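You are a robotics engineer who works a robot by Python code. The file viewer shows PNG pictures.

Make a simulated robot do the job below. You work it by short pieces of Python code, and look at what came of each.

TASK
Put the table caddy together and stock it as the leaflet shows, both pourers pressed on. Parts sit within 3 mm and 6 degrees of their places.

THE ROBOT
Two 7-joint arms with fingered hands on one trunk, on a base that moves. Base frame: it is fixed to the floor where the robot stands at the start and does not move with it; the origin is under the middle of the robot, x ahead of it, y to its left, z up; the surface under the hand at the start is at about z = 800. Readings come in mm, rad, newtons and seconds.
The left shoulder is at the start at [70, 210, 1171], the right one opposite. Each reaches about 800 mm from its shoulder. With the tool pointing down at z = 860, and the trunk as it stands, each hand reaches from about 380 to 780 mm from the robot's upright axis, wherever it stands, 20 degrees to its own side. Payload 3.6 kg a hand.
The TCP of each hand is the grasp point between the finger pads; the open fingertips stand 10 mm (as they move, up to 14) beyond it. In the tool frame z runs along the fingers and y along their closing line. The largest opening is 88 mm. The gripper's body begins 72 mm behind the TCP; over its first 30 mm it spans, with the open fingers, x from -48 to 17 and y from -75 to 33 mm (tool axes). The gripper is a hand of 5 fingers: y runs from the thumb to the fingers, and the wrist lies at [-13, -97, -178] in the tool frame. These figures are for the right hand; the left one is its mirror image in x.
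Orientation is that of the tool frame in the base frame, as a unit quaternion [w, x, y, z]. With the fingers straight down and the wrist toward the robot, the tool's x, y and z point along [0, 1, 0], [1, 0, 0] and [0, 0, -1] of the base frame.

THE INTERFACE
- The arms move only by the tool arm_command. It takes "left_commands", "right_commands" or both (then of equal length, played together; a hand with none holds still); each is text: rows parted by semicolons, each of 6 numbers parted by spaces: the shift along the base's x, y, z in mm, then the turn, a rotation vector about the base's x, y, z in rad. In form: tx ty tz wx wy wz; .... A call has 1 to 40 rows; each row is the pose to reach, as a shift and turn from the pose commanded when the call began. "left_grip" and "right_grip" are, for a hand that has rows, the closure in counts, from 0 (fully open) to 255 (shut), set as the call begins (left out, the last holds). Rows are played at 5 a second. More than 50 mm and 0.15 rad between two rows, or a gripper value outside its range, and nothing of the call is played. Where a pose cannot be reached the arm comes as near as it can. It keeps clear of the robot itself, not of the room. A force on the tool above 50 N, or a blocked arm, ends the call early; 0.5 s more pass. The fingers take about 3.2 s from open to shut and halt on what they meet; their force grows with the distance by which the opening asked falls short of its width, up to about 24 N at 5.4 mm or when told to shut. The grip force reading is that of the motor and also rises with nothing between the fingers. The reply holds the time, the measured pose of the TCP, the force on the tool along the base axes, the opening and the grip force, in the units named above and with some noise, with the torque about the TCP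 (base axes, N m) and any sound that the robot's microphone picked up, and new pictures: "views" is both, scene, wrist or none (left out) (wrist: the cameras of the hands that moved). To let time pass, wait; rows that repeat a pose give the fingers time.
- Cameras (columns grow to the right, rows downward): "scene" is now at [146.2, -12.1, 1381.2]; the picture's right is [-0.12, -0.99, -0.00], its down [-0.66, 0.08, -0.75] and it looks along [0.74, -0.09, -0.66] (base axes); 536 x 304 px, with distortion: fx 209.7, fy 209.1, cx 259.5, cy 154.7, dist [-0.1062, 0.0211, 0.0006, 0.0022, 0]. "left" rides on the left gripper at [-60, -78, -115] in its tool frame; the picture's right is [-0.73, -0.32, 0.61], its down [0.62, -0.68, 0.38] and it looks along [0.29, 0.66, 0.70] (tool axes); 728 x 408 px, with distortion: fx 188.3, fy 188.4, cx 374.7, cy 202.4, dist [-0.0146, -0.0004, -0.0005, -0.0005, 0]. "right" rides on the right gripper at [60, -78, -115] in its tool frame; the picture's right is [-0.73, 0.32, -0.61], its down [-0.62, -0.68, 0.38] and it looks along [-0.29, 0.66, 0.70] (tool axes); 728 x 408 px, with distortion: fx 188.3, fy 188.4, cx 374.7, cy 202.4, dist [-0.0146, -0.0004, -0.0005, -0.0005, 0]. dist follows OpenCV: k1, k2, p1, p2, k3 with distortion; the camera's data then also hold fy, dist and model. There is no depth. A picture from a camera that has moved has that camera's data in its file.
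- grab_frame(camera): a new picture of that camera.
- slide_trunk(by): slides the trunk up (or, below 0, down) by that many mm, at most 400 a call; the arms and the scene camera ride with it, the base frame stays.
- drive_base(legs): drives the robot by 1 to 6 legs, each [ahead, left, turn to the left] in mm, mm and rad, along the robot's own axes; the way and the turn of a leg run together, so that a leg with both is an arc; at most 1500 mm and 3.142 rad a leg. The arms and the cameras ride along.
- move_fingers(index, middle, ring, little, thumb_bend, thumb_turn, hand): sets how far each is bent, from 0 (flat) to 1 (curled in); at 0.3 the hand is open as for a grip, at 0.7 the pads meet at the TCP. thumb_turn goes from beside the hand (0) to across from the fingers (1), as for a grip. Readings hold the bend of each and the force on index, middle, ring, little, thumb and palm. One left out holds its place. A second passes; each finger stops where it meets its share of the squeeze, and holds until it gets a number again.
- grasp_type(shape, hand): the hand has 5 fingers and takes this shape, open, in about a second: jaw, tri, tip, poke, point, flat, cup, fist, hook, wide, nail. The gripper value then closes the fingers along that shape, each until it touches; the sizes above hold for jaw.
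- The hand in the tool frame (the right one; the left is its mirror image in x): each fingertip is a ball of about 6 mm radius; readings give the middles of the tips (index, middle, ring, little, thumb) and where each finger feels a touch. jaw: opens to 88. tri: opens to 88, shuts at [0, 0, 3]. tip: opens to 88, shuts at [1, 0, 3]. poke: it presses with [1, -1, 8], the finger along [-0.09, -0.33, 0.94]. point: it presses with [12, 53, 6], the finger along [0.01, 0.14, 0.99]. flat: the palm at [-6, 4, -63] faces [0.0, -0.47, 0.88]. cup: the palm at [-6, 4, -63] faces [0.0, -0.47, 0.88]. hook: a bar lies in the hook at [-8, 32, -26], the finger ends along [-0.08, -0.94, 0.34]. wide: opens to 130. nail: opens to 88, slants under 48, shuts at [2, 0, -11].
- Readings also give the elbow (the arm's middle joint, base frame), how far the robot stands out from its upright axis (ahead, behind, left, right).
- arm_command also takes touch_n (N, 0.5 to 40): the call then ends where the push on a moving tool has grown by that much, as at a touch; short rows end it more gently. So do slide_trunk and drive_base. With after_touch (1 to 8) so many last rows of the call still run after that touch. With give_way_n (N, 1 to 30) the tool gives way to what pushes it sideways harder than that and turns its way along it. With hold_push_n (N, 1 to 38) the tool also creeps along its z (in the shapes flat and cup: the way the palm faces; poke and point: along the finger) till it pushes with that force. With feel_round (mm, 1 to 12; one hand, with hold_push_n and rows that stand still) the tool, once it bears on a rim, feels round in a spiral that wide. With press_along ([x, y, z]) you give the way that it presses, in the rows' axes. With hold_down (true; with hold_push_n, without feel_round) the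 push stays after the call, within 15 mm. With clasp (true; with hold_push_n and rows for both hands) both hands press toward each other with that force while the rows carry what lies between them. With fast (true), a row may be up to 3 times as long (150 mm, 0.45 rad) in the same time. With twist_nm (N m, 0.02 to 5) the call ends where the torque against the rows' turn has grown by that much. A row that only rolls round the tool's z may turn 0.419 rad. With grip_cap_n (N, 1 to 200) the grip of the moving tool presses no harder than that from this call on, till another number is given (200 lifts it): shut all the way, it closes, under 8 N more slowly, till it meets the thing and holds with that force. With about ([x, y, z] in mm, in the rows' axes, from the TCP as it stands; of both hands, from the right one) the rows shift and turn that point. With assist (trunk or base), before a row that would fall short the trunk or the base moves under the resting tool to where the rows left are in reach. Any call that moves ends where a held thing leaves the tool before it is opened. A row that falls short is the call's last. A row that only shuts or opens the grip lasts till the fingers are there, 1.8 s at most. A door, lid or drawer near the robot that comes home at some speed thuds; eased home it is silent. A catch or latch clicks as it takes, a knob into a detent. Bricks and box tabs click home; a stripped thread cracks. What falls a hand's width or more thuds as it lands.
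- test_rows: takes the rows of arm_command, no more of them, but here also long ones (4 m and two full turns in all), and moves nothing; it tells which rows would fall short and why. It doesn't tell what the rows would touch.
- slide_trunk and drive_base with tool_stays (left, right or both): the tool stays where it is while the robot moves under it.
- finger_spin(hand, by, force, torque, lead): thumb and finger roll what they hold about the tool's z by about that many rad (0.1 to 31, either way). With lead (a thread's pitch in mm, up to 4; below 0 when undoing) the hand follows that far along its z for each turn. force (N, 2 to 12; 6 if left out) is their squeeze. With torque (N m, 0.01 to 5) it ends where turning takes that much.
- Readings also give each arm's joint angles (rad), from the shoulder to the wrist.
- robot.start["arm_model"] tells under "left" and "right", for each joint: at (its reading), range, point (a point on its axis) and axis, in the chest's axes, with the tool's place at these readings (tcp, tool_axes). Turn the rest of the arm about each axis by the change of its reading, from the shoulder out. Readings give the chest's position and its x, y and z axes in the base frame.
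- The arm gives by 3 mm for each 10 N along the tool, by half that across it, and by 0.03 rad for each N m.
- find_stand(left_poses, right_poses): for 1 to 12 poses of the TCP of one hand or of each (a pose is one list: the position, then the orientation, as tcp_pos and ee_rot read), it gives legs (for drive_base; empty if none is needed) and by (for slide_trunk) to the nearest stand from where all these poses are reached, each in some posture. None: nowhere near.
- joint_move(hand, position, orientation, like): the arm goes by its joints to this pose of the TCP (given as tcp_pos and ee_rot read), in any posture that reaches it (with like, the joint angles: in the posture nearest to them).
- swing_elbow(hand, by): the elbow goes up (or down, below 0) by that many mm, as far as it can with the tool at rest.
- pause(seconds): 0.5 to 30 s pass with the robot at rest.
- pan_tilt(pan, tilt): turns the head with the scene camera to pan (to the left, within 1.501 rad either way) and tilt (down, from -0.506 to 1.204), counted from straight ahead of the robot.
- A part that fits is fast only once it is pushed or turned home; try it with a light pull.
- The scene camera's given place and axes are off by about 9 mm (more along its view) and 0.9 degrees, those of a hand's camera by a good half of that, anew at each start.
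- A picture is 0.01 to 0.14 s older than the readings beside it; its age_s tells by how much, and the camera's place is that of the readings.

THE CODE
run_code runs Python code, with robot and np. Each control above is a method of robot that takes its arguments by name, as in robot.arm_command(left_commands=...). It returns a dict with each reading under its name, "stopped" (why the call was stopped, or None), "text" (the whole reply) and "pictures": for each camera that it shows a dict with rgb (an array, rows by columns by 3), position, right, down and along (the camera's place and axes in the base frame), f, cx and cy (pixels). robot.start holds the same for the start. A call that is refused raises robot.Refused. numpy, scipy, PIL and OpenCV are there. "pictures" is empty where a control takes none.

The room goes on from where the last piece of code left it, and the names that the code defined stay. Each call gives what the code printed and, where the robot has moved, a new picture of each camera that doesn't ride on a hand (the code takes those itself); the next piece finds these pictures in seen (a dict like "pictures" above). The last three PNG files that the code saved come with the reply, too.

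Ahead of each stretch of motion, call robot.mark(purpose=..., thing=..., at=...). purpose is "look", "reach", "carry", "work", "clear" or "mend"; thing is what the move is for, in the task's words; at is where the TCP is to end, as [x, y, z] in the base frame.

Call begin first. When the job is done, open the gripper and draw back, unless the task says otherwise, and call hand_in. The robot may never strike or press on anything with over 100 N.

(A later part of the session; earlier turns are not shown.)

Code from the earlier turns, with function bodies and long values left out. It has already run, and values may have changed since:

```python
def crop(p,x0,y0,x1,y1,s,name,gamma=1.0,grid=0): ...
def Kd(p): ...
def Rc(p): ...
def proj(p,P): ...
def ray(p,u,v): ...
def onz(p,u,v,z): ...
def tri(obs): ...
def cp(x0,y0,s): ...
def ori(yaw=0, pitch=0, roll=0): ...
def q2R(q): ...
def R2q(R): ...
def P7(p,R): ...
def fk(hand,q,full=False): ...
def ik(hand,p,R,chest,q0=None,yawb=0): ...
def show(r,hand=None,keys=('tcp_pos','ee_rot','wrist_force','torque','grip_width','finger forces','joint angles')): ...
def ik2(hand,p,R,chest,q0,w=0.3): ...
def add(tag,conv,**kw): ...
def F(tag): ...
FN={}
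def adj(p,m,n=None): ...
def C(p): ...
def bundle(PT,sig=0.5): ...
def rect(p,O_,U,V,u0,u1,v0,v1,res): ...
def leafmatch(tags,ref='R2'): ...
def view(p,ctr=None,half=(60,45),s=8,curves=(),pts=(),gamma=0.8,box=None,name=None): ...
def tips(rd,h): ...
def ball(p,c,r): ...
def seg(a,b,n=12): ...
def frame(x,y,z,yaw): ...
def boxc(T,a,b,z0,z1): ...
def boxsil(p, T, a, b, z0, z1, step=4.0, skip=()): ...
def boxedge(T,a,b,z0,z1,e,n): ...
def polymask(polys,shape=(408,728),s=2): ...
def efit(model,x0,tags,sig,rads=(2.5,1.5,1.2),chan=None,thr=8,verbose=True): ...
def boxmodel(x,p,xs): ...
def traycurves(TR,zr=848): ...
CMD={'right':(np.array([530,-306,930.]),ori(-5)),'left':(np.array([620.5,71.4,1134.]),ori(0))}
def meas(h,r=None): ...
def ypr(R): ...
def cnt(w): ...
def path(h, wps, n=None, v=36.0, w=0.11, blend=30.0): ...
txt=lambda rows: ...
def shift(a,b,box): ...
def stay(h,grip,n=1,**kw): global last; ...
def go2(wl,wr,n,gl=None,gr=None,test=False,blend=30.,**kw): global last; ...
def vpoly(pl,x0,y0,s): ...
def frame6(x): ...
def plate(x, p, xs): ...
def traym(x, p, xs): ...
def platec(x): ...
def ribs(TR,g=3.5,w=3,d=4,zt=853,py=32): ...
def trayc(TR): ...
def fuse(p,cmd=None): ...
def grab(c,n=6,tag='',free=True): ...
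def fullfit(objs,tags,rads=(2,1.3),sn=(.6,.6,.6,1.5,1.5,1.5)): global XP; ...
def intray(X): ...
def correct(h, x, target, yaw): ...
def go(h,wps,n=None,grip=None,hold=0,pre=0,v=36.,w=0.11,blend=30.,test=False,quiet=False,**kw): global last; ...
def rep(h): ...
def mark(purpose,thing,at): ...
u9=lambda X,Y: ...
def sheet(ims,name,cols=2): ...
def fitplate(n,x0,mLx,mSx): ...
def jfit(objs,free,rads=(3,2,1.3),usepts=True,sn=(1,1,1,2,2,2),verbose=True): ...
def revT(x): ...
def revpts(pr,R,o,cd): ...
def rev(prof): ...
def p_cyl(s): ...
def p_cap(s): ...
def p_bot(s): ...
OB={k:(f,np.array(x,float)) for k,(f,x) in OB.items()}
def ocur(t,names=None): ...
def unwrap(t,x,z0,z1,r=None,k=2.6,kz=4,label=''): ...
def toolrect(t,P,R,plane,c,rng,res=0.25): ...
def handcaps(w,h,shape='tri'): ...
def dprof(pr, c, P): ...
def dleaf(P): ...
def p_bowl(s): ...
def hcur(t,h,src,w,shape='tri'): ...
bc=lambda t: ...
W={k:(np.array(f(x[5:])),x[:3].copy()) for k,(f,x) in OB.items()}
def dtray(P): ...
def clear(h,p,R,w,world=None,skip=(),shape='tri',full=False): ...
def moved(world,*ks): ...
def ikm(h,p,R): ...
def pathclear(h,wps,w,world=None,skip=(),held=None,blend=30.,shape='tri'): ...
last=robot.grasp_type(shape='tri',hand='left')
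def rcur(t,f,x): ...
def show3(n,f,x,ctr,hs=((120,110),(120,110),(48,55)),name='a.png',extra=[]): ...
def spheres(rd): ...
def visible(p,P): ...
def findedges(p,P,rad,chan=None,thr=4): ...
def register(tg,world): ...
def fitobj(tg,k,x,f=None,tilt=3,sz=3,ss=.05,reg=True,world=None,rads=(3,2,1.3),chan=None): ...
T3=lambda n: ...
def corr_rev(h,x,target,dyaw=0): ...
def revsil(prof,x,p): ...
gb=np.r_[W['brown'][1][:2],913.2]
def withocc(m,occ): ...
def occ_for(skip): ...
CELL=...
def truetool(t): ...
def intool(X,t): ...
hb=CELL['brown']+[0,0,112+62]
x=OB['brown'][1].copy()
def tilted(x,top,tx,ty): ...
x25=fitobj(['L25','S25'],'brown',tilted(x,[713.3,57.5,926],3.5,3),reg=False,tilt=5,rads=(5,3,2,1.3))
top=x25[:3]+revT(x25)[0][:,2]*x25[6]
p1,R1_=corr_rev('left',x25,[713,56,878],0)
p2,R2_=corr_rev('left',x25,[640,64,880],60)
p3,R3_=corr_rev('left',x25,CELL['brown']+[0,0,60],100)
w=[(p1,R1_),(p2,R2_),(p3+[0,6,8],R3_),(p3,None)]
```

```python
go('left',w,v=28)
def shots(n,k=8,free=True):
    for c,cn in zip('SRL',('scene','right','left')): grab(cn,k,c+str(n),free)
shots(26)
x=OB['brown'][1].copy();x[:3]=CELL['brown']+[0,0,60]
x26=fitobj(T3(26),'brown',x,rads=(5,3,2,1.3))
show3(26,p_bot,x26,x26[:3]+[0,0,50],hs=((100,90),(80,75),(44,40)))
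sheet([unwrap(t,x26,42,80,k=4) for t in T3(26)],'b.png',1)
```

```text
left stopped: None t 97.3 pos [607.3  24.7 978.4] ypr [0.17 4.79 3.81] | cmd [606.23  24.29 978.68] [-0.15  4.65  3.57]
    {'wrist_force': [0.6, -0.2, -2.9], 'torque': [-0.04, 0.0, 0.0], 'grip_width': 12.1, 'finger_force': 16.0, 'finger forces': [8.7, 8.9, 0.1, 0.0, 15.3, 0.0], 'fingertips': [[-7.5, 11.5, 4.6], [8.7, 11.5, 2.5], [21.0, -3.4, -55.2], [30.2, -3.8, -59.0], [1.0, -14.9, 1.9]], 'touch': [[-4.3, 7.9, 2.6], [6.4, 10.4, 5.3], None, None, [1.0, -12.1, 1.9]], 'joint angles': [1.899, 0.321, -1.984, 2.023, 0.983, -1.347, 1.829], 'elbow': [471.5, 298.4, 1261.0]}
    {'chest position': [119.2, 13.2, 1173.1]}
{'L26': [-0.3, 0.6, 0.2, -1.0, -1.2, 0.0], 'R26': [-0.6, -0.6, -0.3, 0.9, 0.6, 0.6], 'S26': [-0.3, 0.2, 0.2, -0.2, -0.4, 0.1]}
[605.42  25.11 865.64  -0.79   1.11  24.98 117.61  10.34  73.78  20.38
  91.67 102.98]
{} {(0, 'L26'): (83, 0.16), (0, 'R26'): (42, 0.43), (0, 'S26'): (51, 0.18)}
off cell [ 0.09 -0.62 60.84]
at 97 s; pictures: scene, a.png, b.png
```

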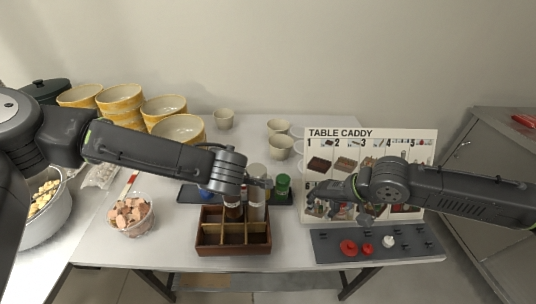

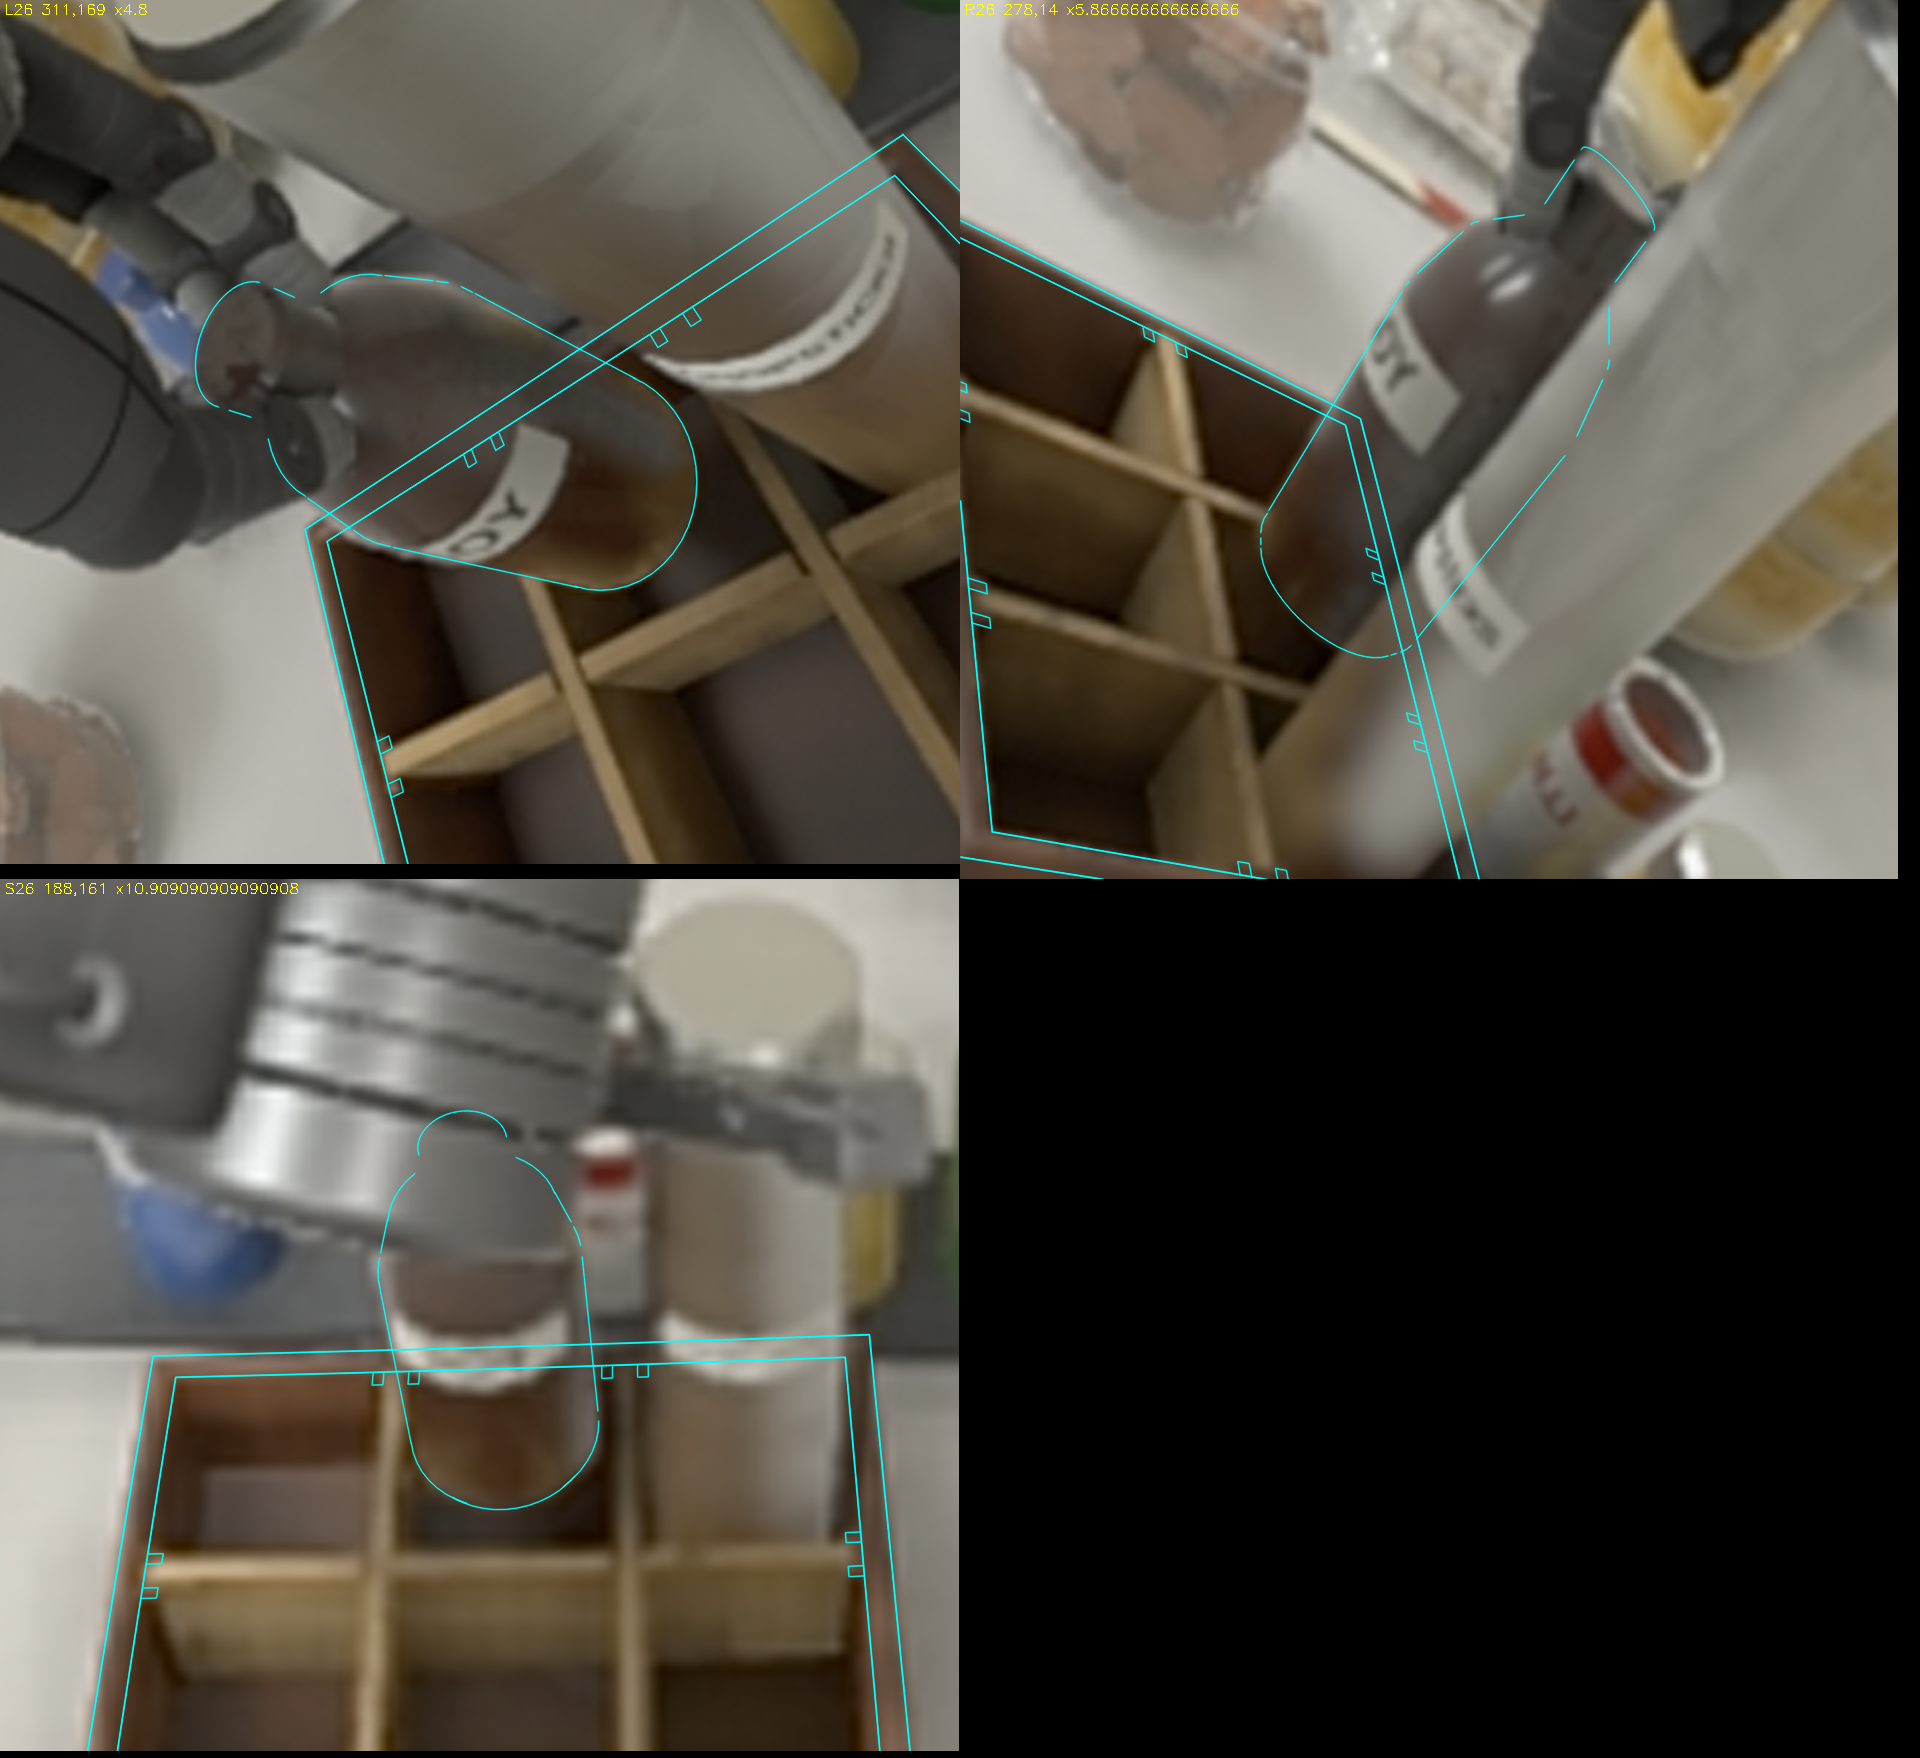

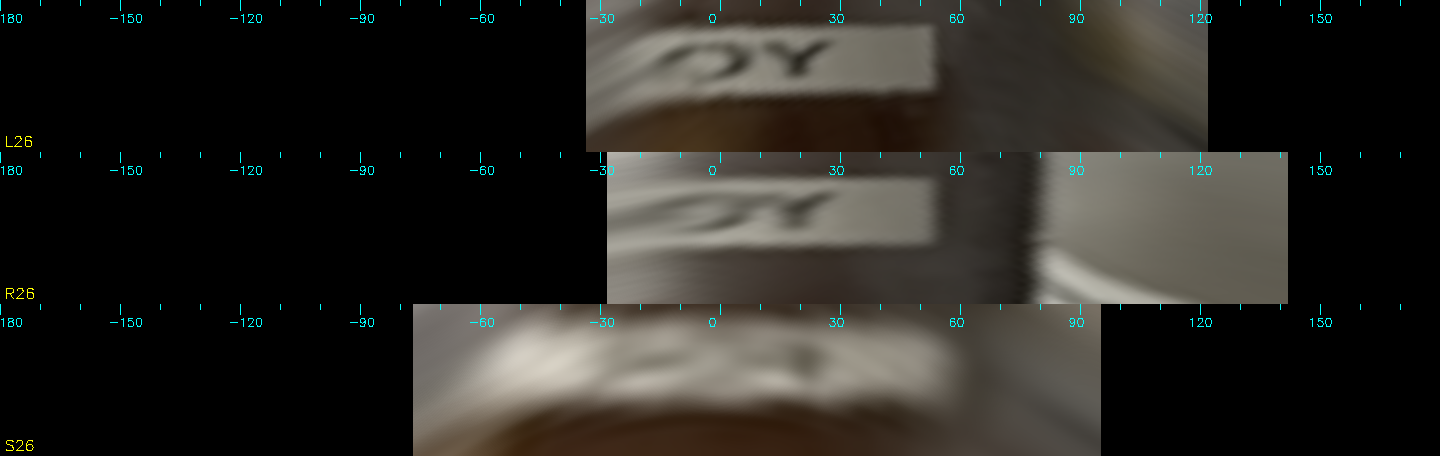

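```python
x=x26.copy();x[3:5]=0
p,R=corr_rev('left',x,CELL['brown']+[0,0,53],2);print(p,ypr(R),clear('left',p-[0,0,55],R,40,skip=['brown'],full=True))
go('left',[(p,R),(p-[0,0,57],None)],n=15,blend=3,touch_n=3.5)
shots(27)
x=x26.copy();x[:3]=CELL['brown'];x[3:5]*=.5
x27=fitobj(T3(27),'brown',x,sz=1,tilt=1)
show3(27,p_bot,x27,x27[:3]+[0,0,70],hs=((100,90),(80,75),(44,40)))
```

```text
[606.21  24.94 970.84] [1.85 4.65 3.57] {'tube': 16.3}
left stopped: stopped in row 15 (left hand): the force on the tool changed by as much as was asked; the commanded pose now lies on the row's line, as far along as the tool got t 101.1 pos [607.2  24.  918.2] ypr [2.1 5.1 3.8] | cmd [606.21  24.94 918.19] [1.85 4.65 3.57]
    {'wrist_force': [0.0, -0.9, 0.0], 'torque': [0.01, 0.01, 0.03], 'grip_width': 12.2, 'finger_force': 16.1, 'finger forces': [9.1, 9.0, 0.1, 0.1, 15.7, 0.0], 'fingertips': [[-7.5, 11.5, 4.6], [8.7, 11.5, 2.5], [21.0, -3.4, -55.2], [30.2, -3.8, -59.0], [1.2, -15.5, 3.4]], 'touch': [[-4.9, 7.5, 3.5], [6.0, 9.7, 5.6], None, None, [0.5, -12.3, 2.9]], 'joint angles': [1.89, 0.204, -2.182, 1.977, 0.904, -1.243, 2.028], 'elbow': [479.6, 264.1, 1255.3]}
    {'chest position': [119.1, 13.1, 1172.8]}
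{'L27': [-0.5, 0.5, 0.1, -0.9, -1.5, -0.1], 'R27': [-0.7, -0.6, -0.4, 0.5, 1.1, 0.7], 'S27': [-0.2, 0.1, 0.1, 0.1, -0.7, 0.1]}
[604.17  24.08 806.86  -1.     0.79  25.   117.61  10.35  73.79  20.39
  91.68 102.98]
{} {(0, 'L27'): (43, 0.33), (0, 'R27'): (31, 0.28)}
off cell [-1.09 -1.72  2.06]
at 101 s; pictures: scene, a.png
```

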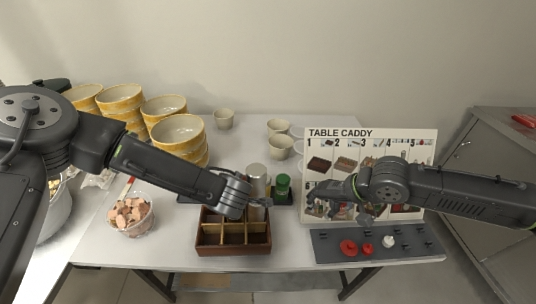

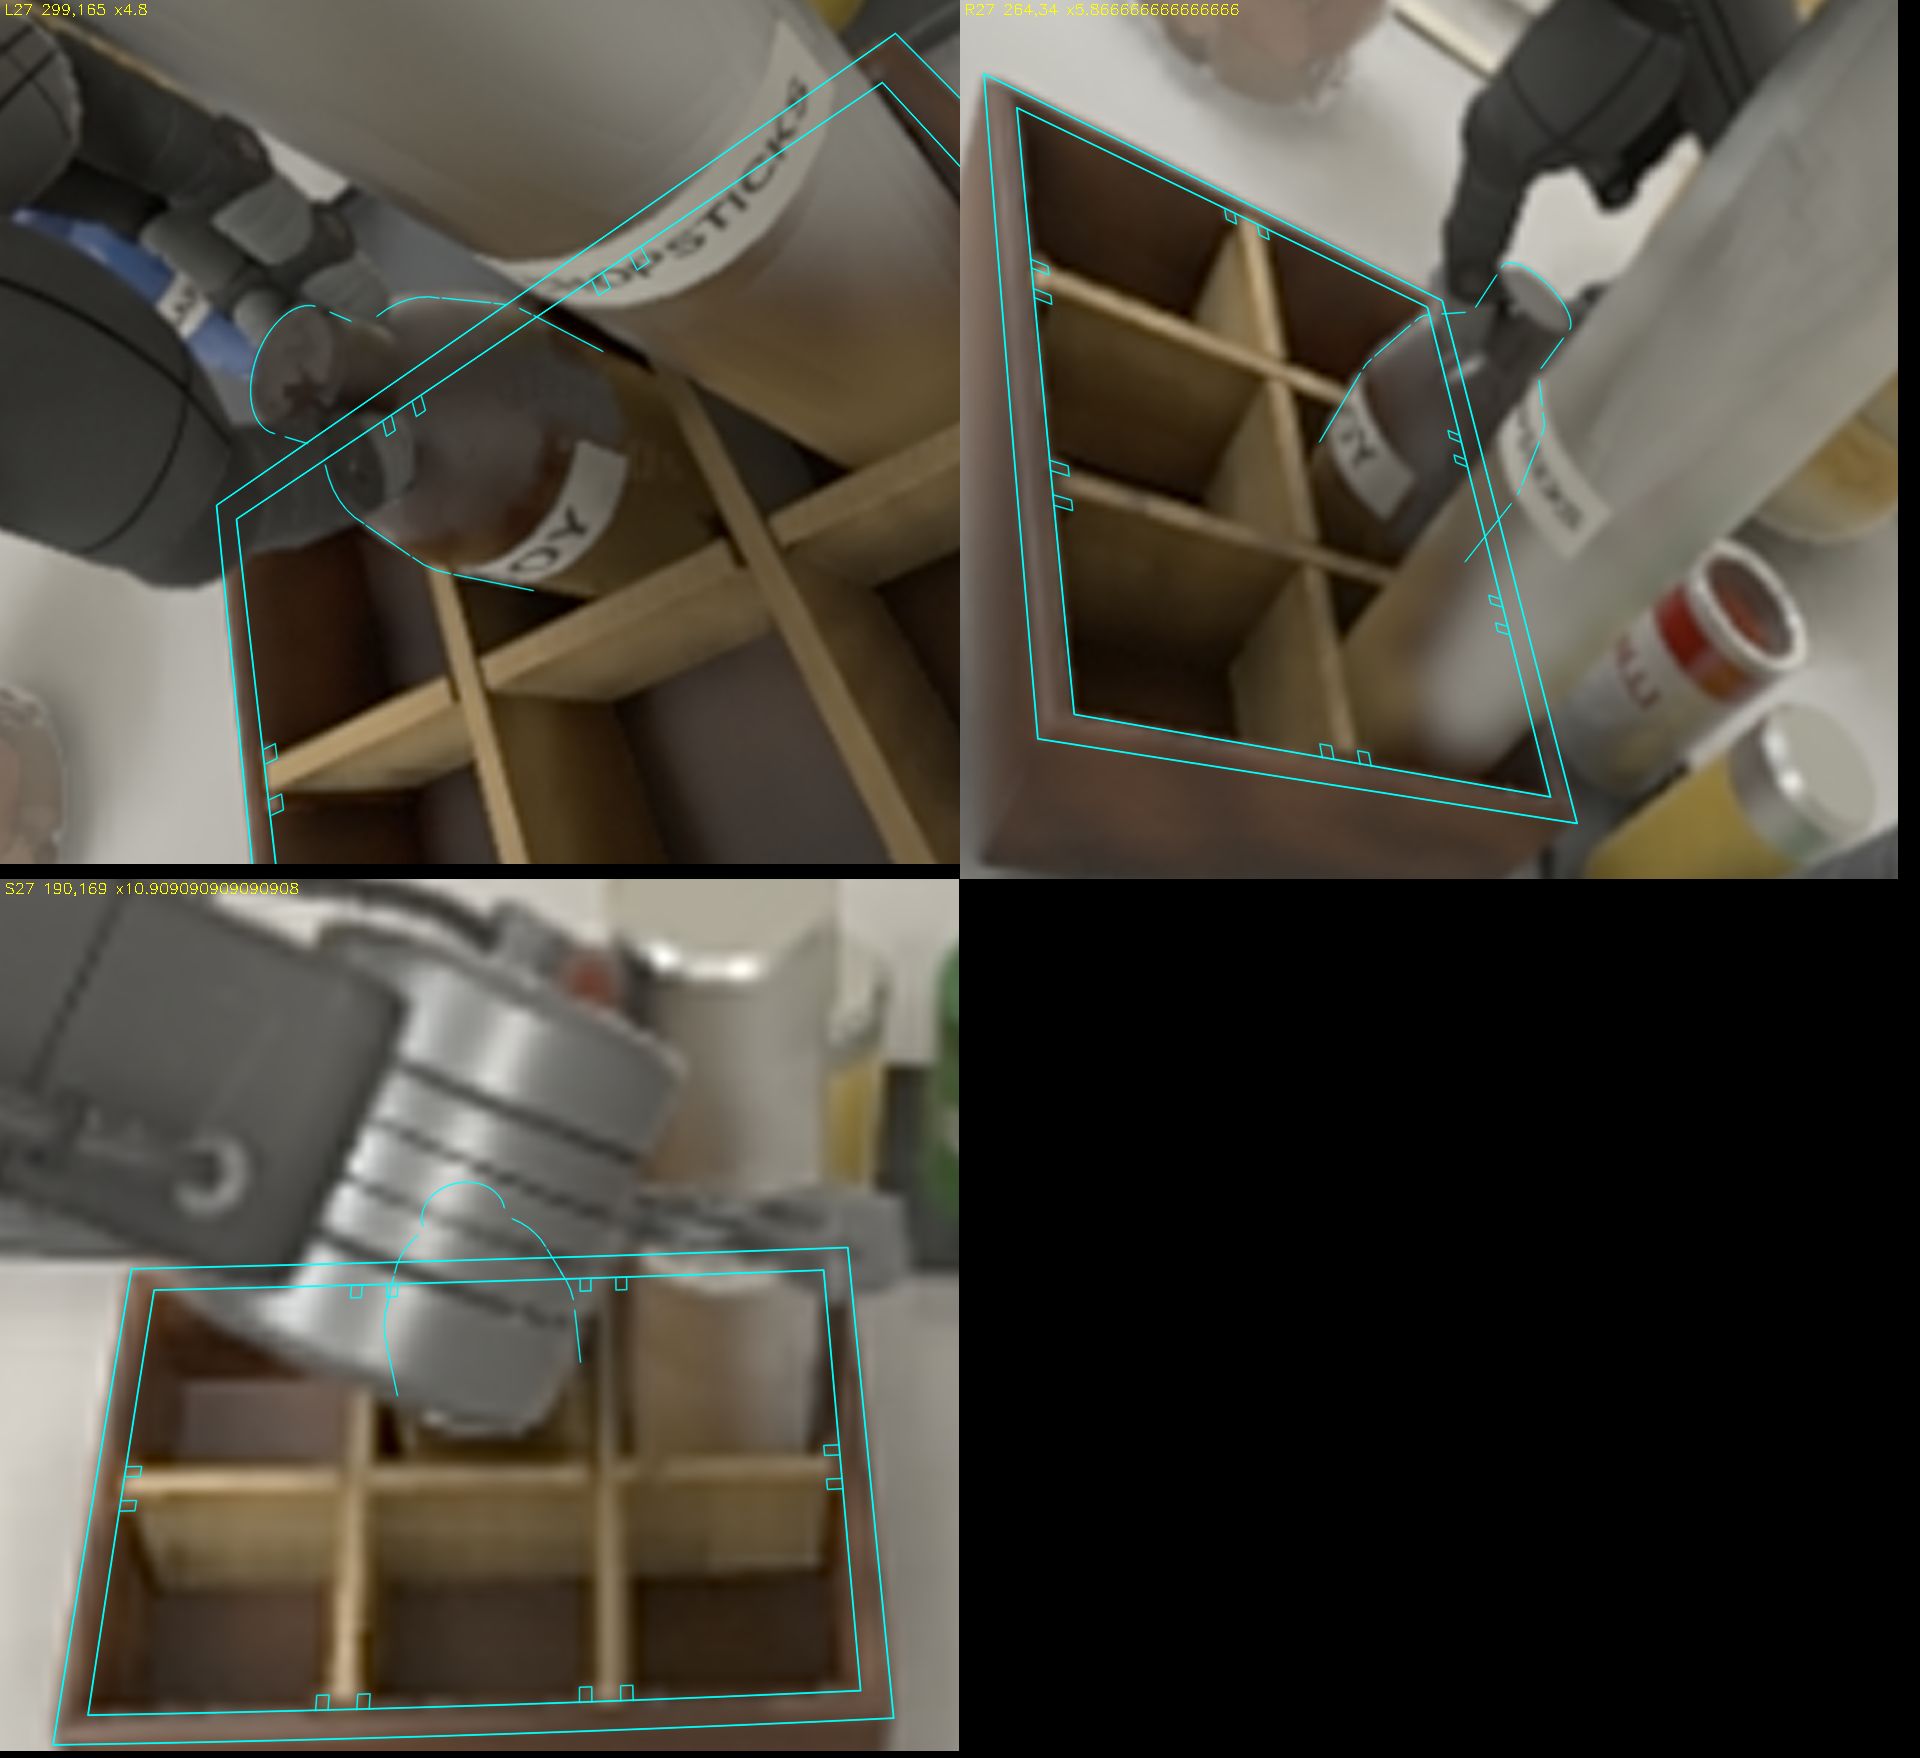

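```python
print(shift('L26','L27',(405,262,428,284)))
b=intool(x26[:3],'L26');P,R=truetool('L27');print(intray(P+R.apply(b))-intray(CELL['brown']),P,ypr(R),truetool('L26')[0],ypr(truetool('L26')[1]))
```

```text
[ 0.57 -0.39]
[ 0.53 -0.75  0.62] [606.87  25.25 918.4 ] [2.11 4.91 3.83] [606.69  25.35 978.62] [0.12 4.79 3.84]
at 101 s; pictures: none, as the robot has not moved
```

```python
W['brown']=(W['brown'][0],CELL['brown'].copy())
gv=np.r_[W['blue'][1][:2]-[0.4,0.3],915]
w=[(CMD['left'][0]+[0,4,50],None),(gv+[0,0,55],ori(-35)),(gv,None)]
print(pathclear('left',w,38));go('left',w,v=28,test=True)
mark('clear','soy bottle',CMD['left'][0])
stay('left',cnt(38))
mark('reach','vinegar bottle',gv)
go('left',w,v=28)
shots(28)
xv=fitobj(T3(28),'blue',OB['blue'][1],tilt=.01,sz=.5)
x=OB['brown'][1].copy();x[:3]=CELL['brown']
xb=fitobj(T3(28),'brown',x,tilt=.01,sz=1,reg=False)
print('neck in tool',intool(xv[:3]+[0,0,117.8],'L28'))
tp=tips(last,'left')
sheet([view(C(t),c,hf,s,rcur(t,p_bot,xv)+rcur(t,p_bot,xb)+[ball(C(t),c,6) for c in tp[[0,1,4]]],gamma=.7) for t,c,hf,s in(('L28',gv,(110,100),4),('S28',[650,60,880],(44,40),10))],'a.png')
```

```text
{'tube': 16.4, 'brown': 7.6, 'blue': 8.7}
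13 every row is in reach
left fingertips at the last pose, as now bent (base frame): [[734.0, 108.0, 911.0], [743.0, 119.0, 912.0], [737.0, 139.0, 970.0], [743.0, 147.0, 974.0], [717.0, 129.0, 912.0]]
left stopped: None t 102.8 pos [607.1  24.  918.5] ypr [2.1 5.1 3.8] | cmd [606.21  24.94 918.19] [1.85 4.65 3.57]
    {'wrist_force': [0.7, 0.3, 0.9], 'mean force': [-0.11, -0.26, -0.52], 'torque': [0.0, 0.01, 0.01], 'grip_width': 36.4, 'finger_force': 0.0, 'finger forces': [0.0, 0.1, 0.1, 0.0, 0.0, 0.1], 'fingertips': [[-7.0, 24.9, 3.9], [6.5, 24.6, 3.3], [21.7, -6.0, -47.6], [29.3, -7.7, -53.2], [0.1, -25.1, 2.9]], 'joint angles': [1.89, 0.204, -2.182, 1.977, 0.904, -1.243, 2.028], 'elbow': [479.6, 264.1, 1255.3]}
    {'chest position': [118.9, 13.1, 1172.8]}
left stopped: None t 105.9 pos [730.1 119.2 915.4] ypr [-34.72   0.05  -0.15] | cmd [728.05 119.54 915.  ] [-35.  -0.   0.]
    {'wrist_force': [-0.7, 0.4, -0.5], 'torque': [0.03, 0.0, 0.0], 'grip_width': 36.4, 'finger_force': 0.1, 'finger forces': [0.1, 0.0, 0.1, 0.0, 0.0, 0.0], 'fingertips': [[-7.0, 24.9, 3.9], [6.5, 24.6, 3.3], [21.0, -6.1, -46.6], [29.5, -6.4, -51.7], [0.1, -25.1, 2.9]], 'joint angles': [1.801, 0.543, -2.187, 1.508, 1.518, -0.485, 0.463], 'elbow': [460.3, 364.3, 1218.5]}
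    {'chest position': [118.4, 14.5, 1173.3]}
{'L28': [0.1, 0.1, -0.7, -0.6, 0.3, -1.2], 'R28': [-0.3, -0.6, -0.2, 1.6, 0.8, -0.6], 'S28': [-0.3, 0.0, 0.5, -0.2, -0.6, -0.3]}
[728.02 119.45 800.9   -0.     0.    24.93 117.84  10.44  75.41  20.33
  92.25 103.84]
{} {(0, 'L28'): (78, 0.15), (0, 'S28'): (107, 0.19)}
off cell [116.83  37.19  -3.9 ]
[606.28  25.42 805.79  -0.    -0.    24.96 117.59  10.33  73.78  20.41
  91.69 102.98]
{} {(0, 'L28'): (51, 0.26), (0, 'R28'): (45, 0.33), (0, 'S28'): (59, 0.44)}
off cell [ 0.94 -0.25  0.99]
neck in tool [-0.2   0.14 -3.14]
at 106 s; pictures: scene, a.png
```

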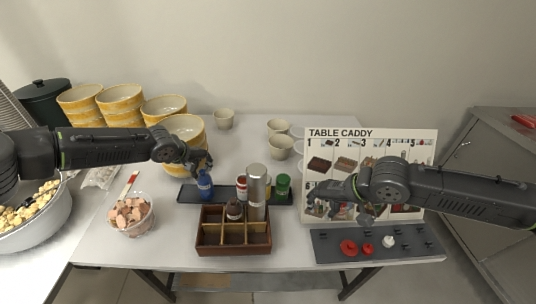

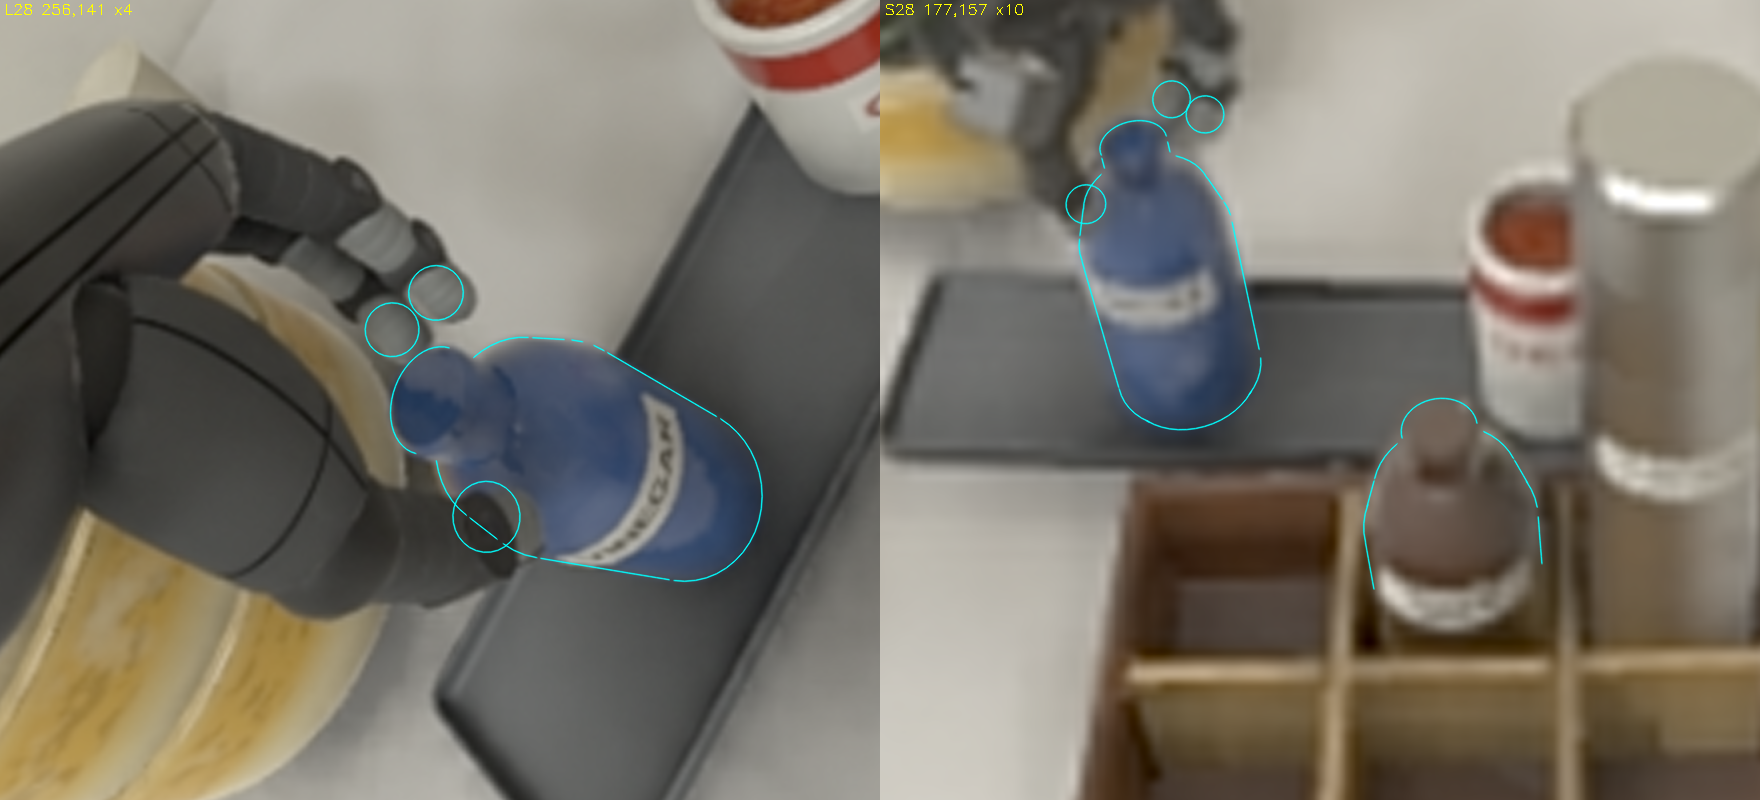

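```python
W['brown']=(W['brown'][0],xb[:3].copy())
gv=gv-[0,0,1.0]
go('left',[(gv,None)],n=1,hold=6,grip=255,grip_cap_n=16)
hv=CELL['blue']+[0,0,113+60]
w=[(gv+[0,0,78],None),(hv+[0,3,14],ori(-33)),(hv,None)]
print(pathclear('left',w,14,held='blue'))
if min(last['left_finger forces'][i] for i in(0,1,4))>4:
    mark('carry','vinegar bottle',hv-[0,0,60])
    go('left',w,v=24)
    shots(29)
    x=OB['blue'][1].copy();x[:3]=CELL['blue']+[0,0,60]
    x29=fitobj(T3(29),'blue',x,rads=(5,3,2,1.3))
    show3(29,p_bot,x29,x29[:3]+[0,0,50],hs=((100,90),(70,65),(44,40)))
    sheet([unwrap(t,x29,42,80,k=4) for t in T3(29)],'b.png',1)
```

```text
left stopped: None t 107.9 pos [729.3 118.6 917.5] ypr [-34.72   0.15  -0.21] | cmd [728.05 119.54 914.  ] [-35.  -0.   0.]
    {'wrist_force': [0.0, -0.3, 1.3], 'mean force': [0.23, -0.52, 0.17], 'torque': [-0.04, -0.07, -0.02], 'grip_width': 13.6, 'finger_force': 11.5, 'finger forces': [6.7, 6.7, 0.0, 0.0, 11.3, 0.0], 'fingertips': [[-7.4, 9.2, 3.9], [7.1, 12.1, 3.0], [20.1, -5.5, -51.3], [29.3, -5.6, -56.2], [0.2, -16.4, 3.0]], 'touch': [[-4.9, 8.3, 4.5], [3.5, 10.3, 6.7], None, None, [-0.2, -12.0, 3.5]], 'joint angles': [1.799, 0.543, -2.185, 1.506, 1.515, -0.483, 0.466], 'elbow': [458.2, 362.0, 1219.3]}
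    {'chest position': [118.4, 14.4, 1173.3]}
{'held-tray': 10.4, 'held-brown': 14.5}
left stopped: None t 111.0 pos [607.6  88.7 979.6] ypr [-32.77  -0.     0.  ] | cmd [609.17  89.31 977.8 ] [-33.  -0.   0.]
    {'wrist_force': [0.6, -0.8, -2.3], 'torque': [-0.03, -0.05, -0.02], 'grip_width': 11.2, 'finger_force': 16.2, 'finger forces': [10.5, 7.9, 0.1, 0.0, 15.3, 0.1], 'fingertips': [[-6.6, 10.2, 3.3], [7.5, 11.7, 3.8], [21.1, -3.3, -55.9], [31.3, -5.2, -58.9], [0.2, -15.0, 3.1]], 'touch': [[-4.6, 8.1, 3.9], [6.3, 10.4, 4.2], None, None, [0.4, -11.3, 2.8]], 'joint angles': [1.993, 0.693, -2.126, 2.075, 1.133, -0.749, 1.045], 'elbow': [422.4, 401.6, 1266.4]}
    {'chest position': [117.4, 14.6, 1174.3]}
{'L29': [-1.0, 0.3, 0.8, -0.6, -1.3, 0.1], 'R29': [-0.3, -0.6, -0.1, 1.6, 0.5, -0.7], 'S29': [-0.2, 0.1, 0.2, -0.0, -0.7, -0.2]}
[605.33  91.89 863.28  -0.15   2.78  24.95 117.83  10.45  75.41  20.33
  92.25 103.84]
{} {(0, 'L29'): (64, 0.14), (0, 'R29'): (68, 0.48), (0, 'S29'): (77, 0.14)}
off cell [-3.99  2.35 58.48]
at 111 s; pictures: scene, a.png, b.png
```

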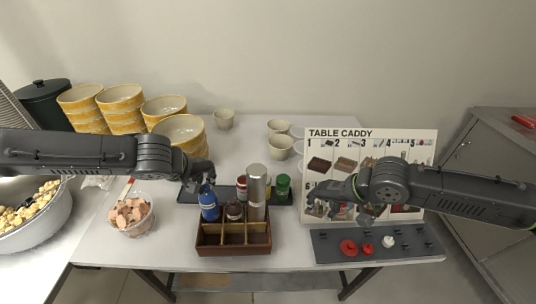

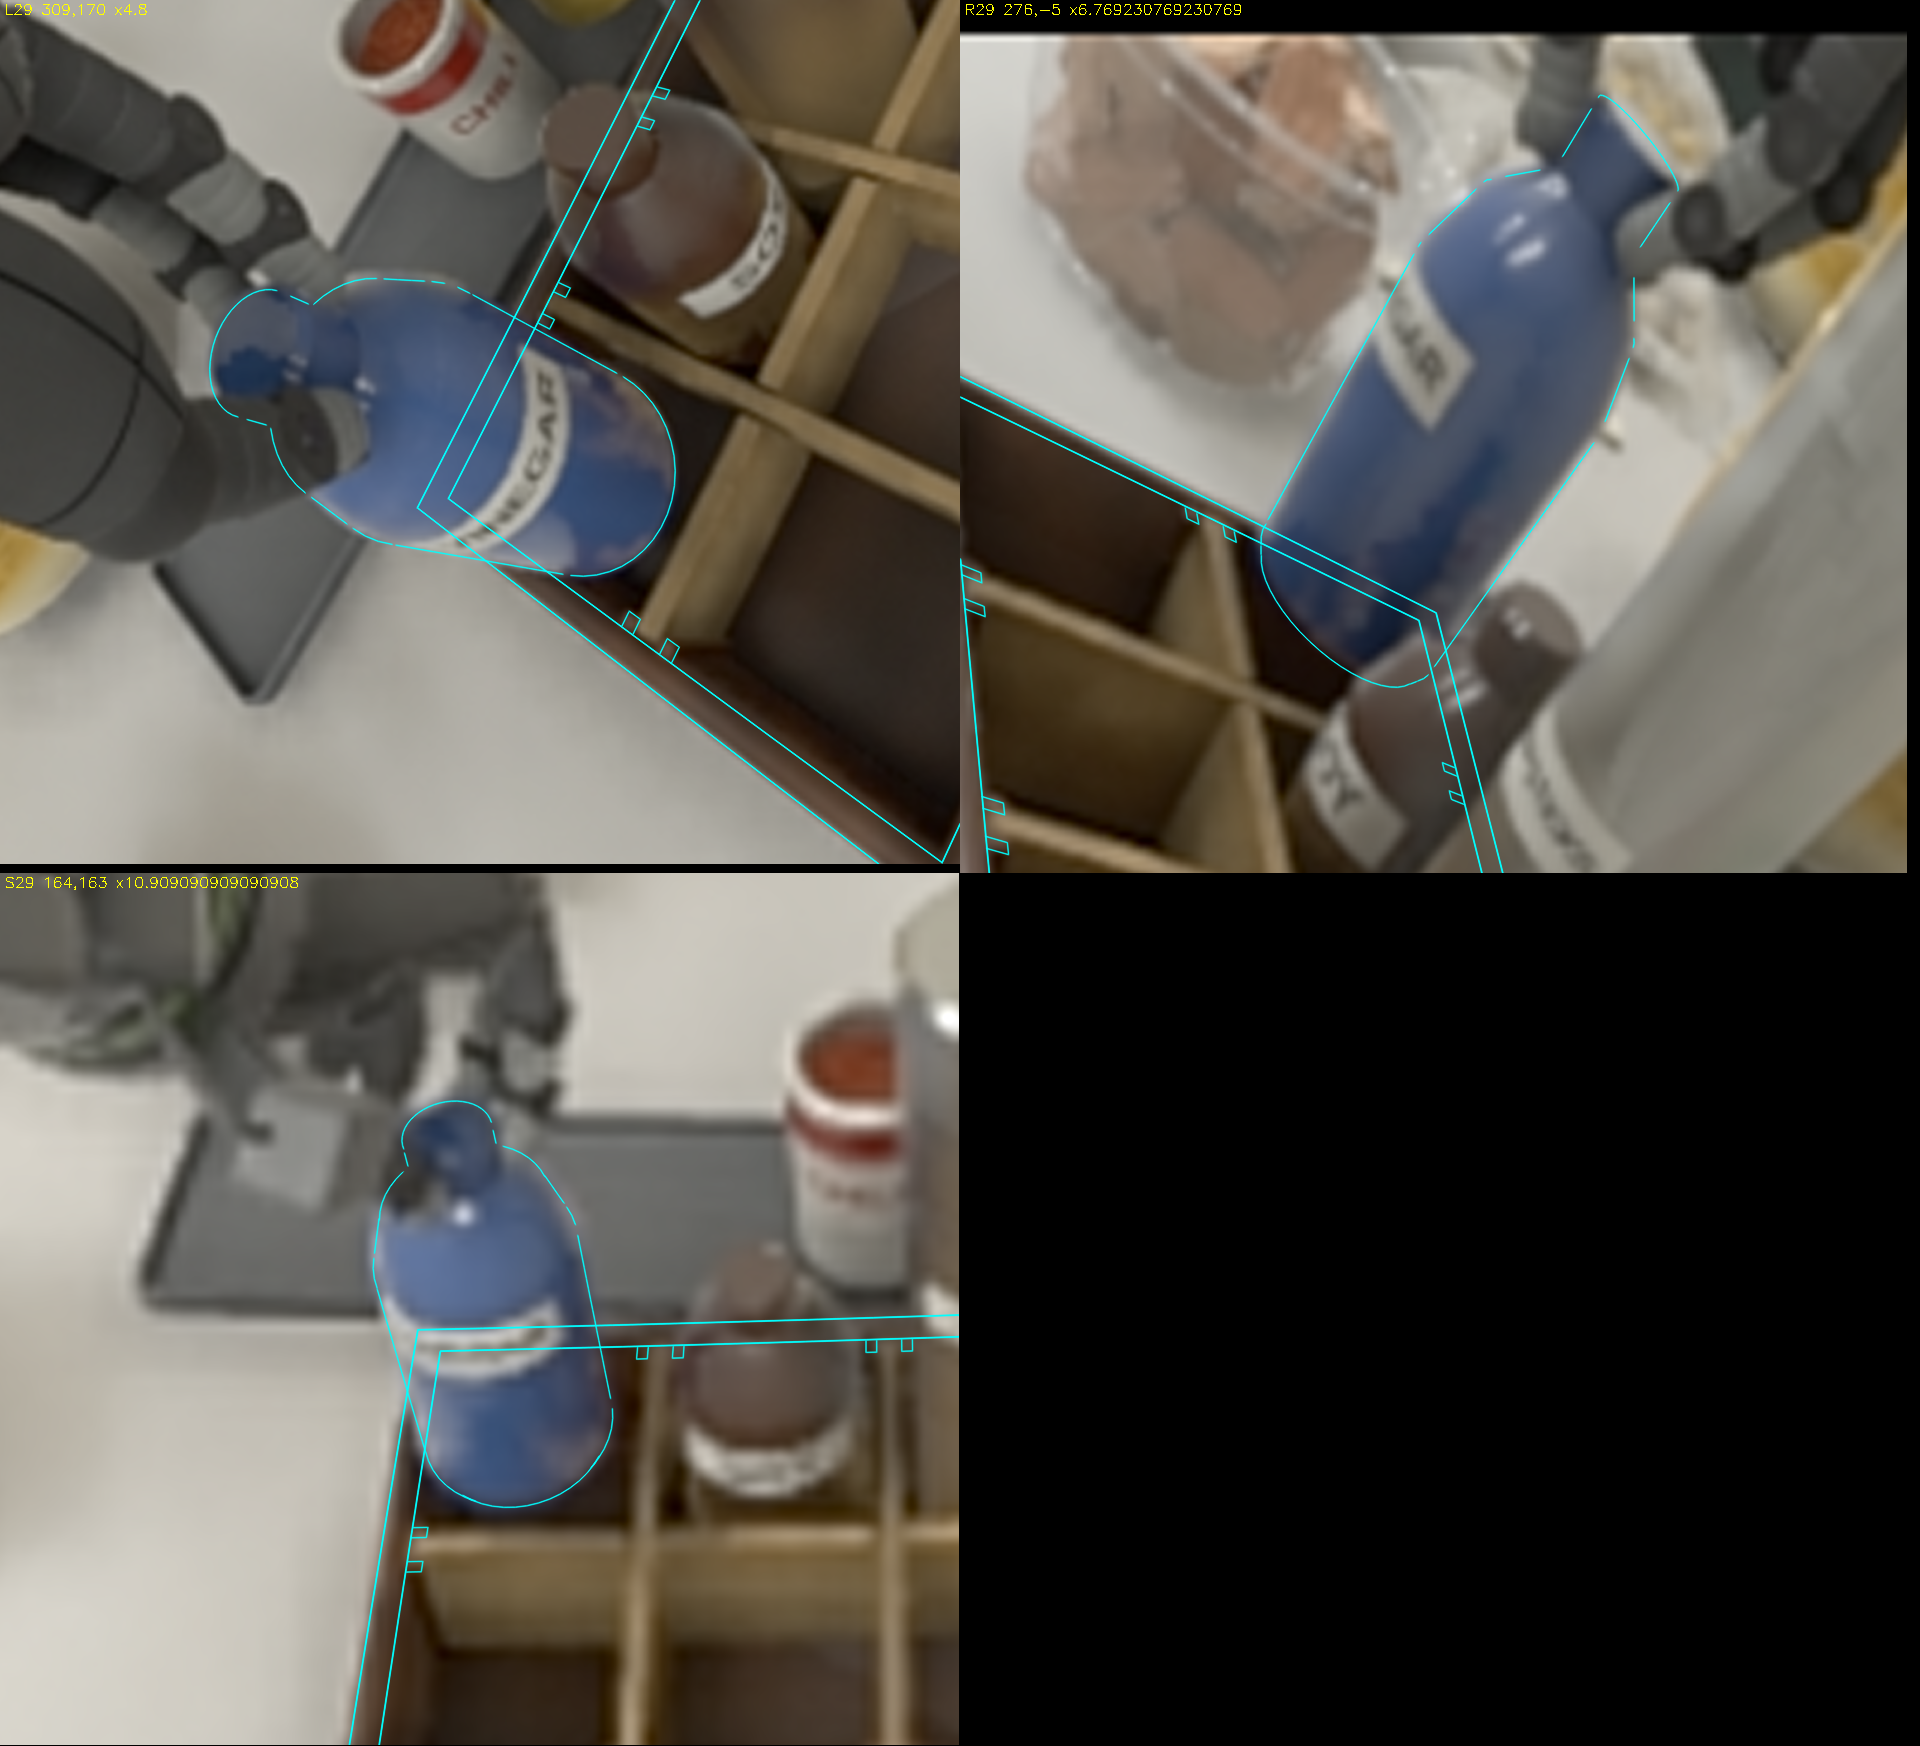

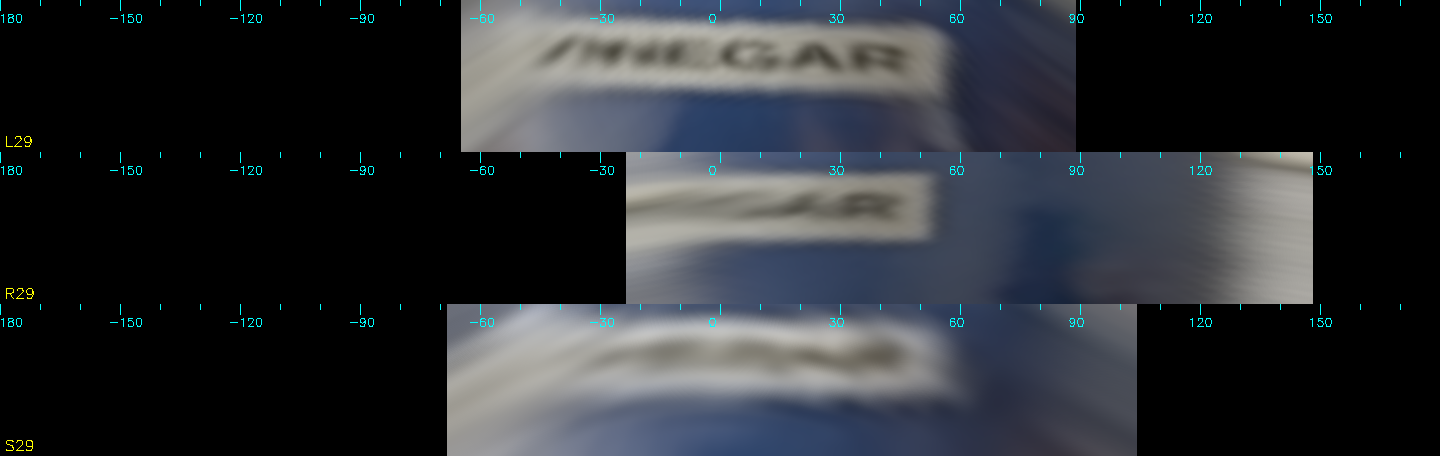

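```python
p,R=corr_rev('left',x29,CELL['blue']+[0.3,0,55],2);print(p,ypr(R))
go('left',[(p,R),(p-[0,0,59],None)],n=17,blend=2,touch_n=3.5)
shots(30)
x=x29.copy();x[:3]=CELL['blue'];x[3:5]=0
x30=fitobj(T3(30),'blue',x,sz=1,tilt=1)
print(shift('L29','L30',(405,255,428,280)))
b=intool(x29[:3],'L29');P,R=truetool('L30');print(intray(P+R.apply(b))-intray(CELL['blue']))
show3(30,p_bot,x30,x30[:3]+[0,0,70],hs=((100,90),(70,65),(44,40)))
```

```text
[607.85  86.37 974.37] [-31.03   2.25   1.64]
left stopped: stopped in row 17 (left hand): the force on the tool changed by as much as was asked; the commanded pose now lies on the row's line, as far along as the tool got t 115.2 pos [609.8  86.5 919.4] ypr [-30.8    2.45   1.77] | cmd [607.85  86.37 919.39] [-31.03   2.25   1.64]
    {'wrist_force': [-0.4, -1.0, -0.3], 'torque': [-0.01, -0.04, 0.03], 'grip_width': 11.9, 'finger_force': 16.0, 'finger forces': [11.3, 9.9, 0.0, 0.0, 15.8, 0.0], 'fingertips': [[-4.8, 9.6, 3.4], [7.4, 12.3, 2.8], [21.1, -3.3, -55.9], [31.3, -5.2, -58.9], [0.8, -15.2, 1.2]], 'touch': [[-3.7, 8.1, 3.6], [5.5, 10.6, 5.0], None, None, [1.4, -11.4, 3.0]], 'joint angles': [1.822, 0.668, -2.135, 2.08, 0.796, -0.785, 1.269], 'elbow': [437.4, 394.6, 1220.8]}
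    {'chest position': [118.7, 13.2, 1173.5]}
{'L30': [-0.0, 0.2, -0.7, -0.1, -0.8, 0.2], 'R30': [-0.3, -0.6, -0.0, 1.6, 0.8, -1.0], 'S30': [-0.2, 0.1, 0.1, 0.2, -0.9, -0.3]}
[608.69  88.39 804.69  -0.75   1.41  24.99 117.84  10.45  75.41  20.33
  92.25 103.84]
{} {(0, 'L30'): (37, 0.5), (0, 'R30'): (28, 0.38), (0, 'S30'): (18, 0.69)}
off cell [-0.42 -0.95 -0.11]
[-0.31  1.01]
[ 1.08 -0.14 -0.49]
at 115 s; pictures: scene, a.png
```

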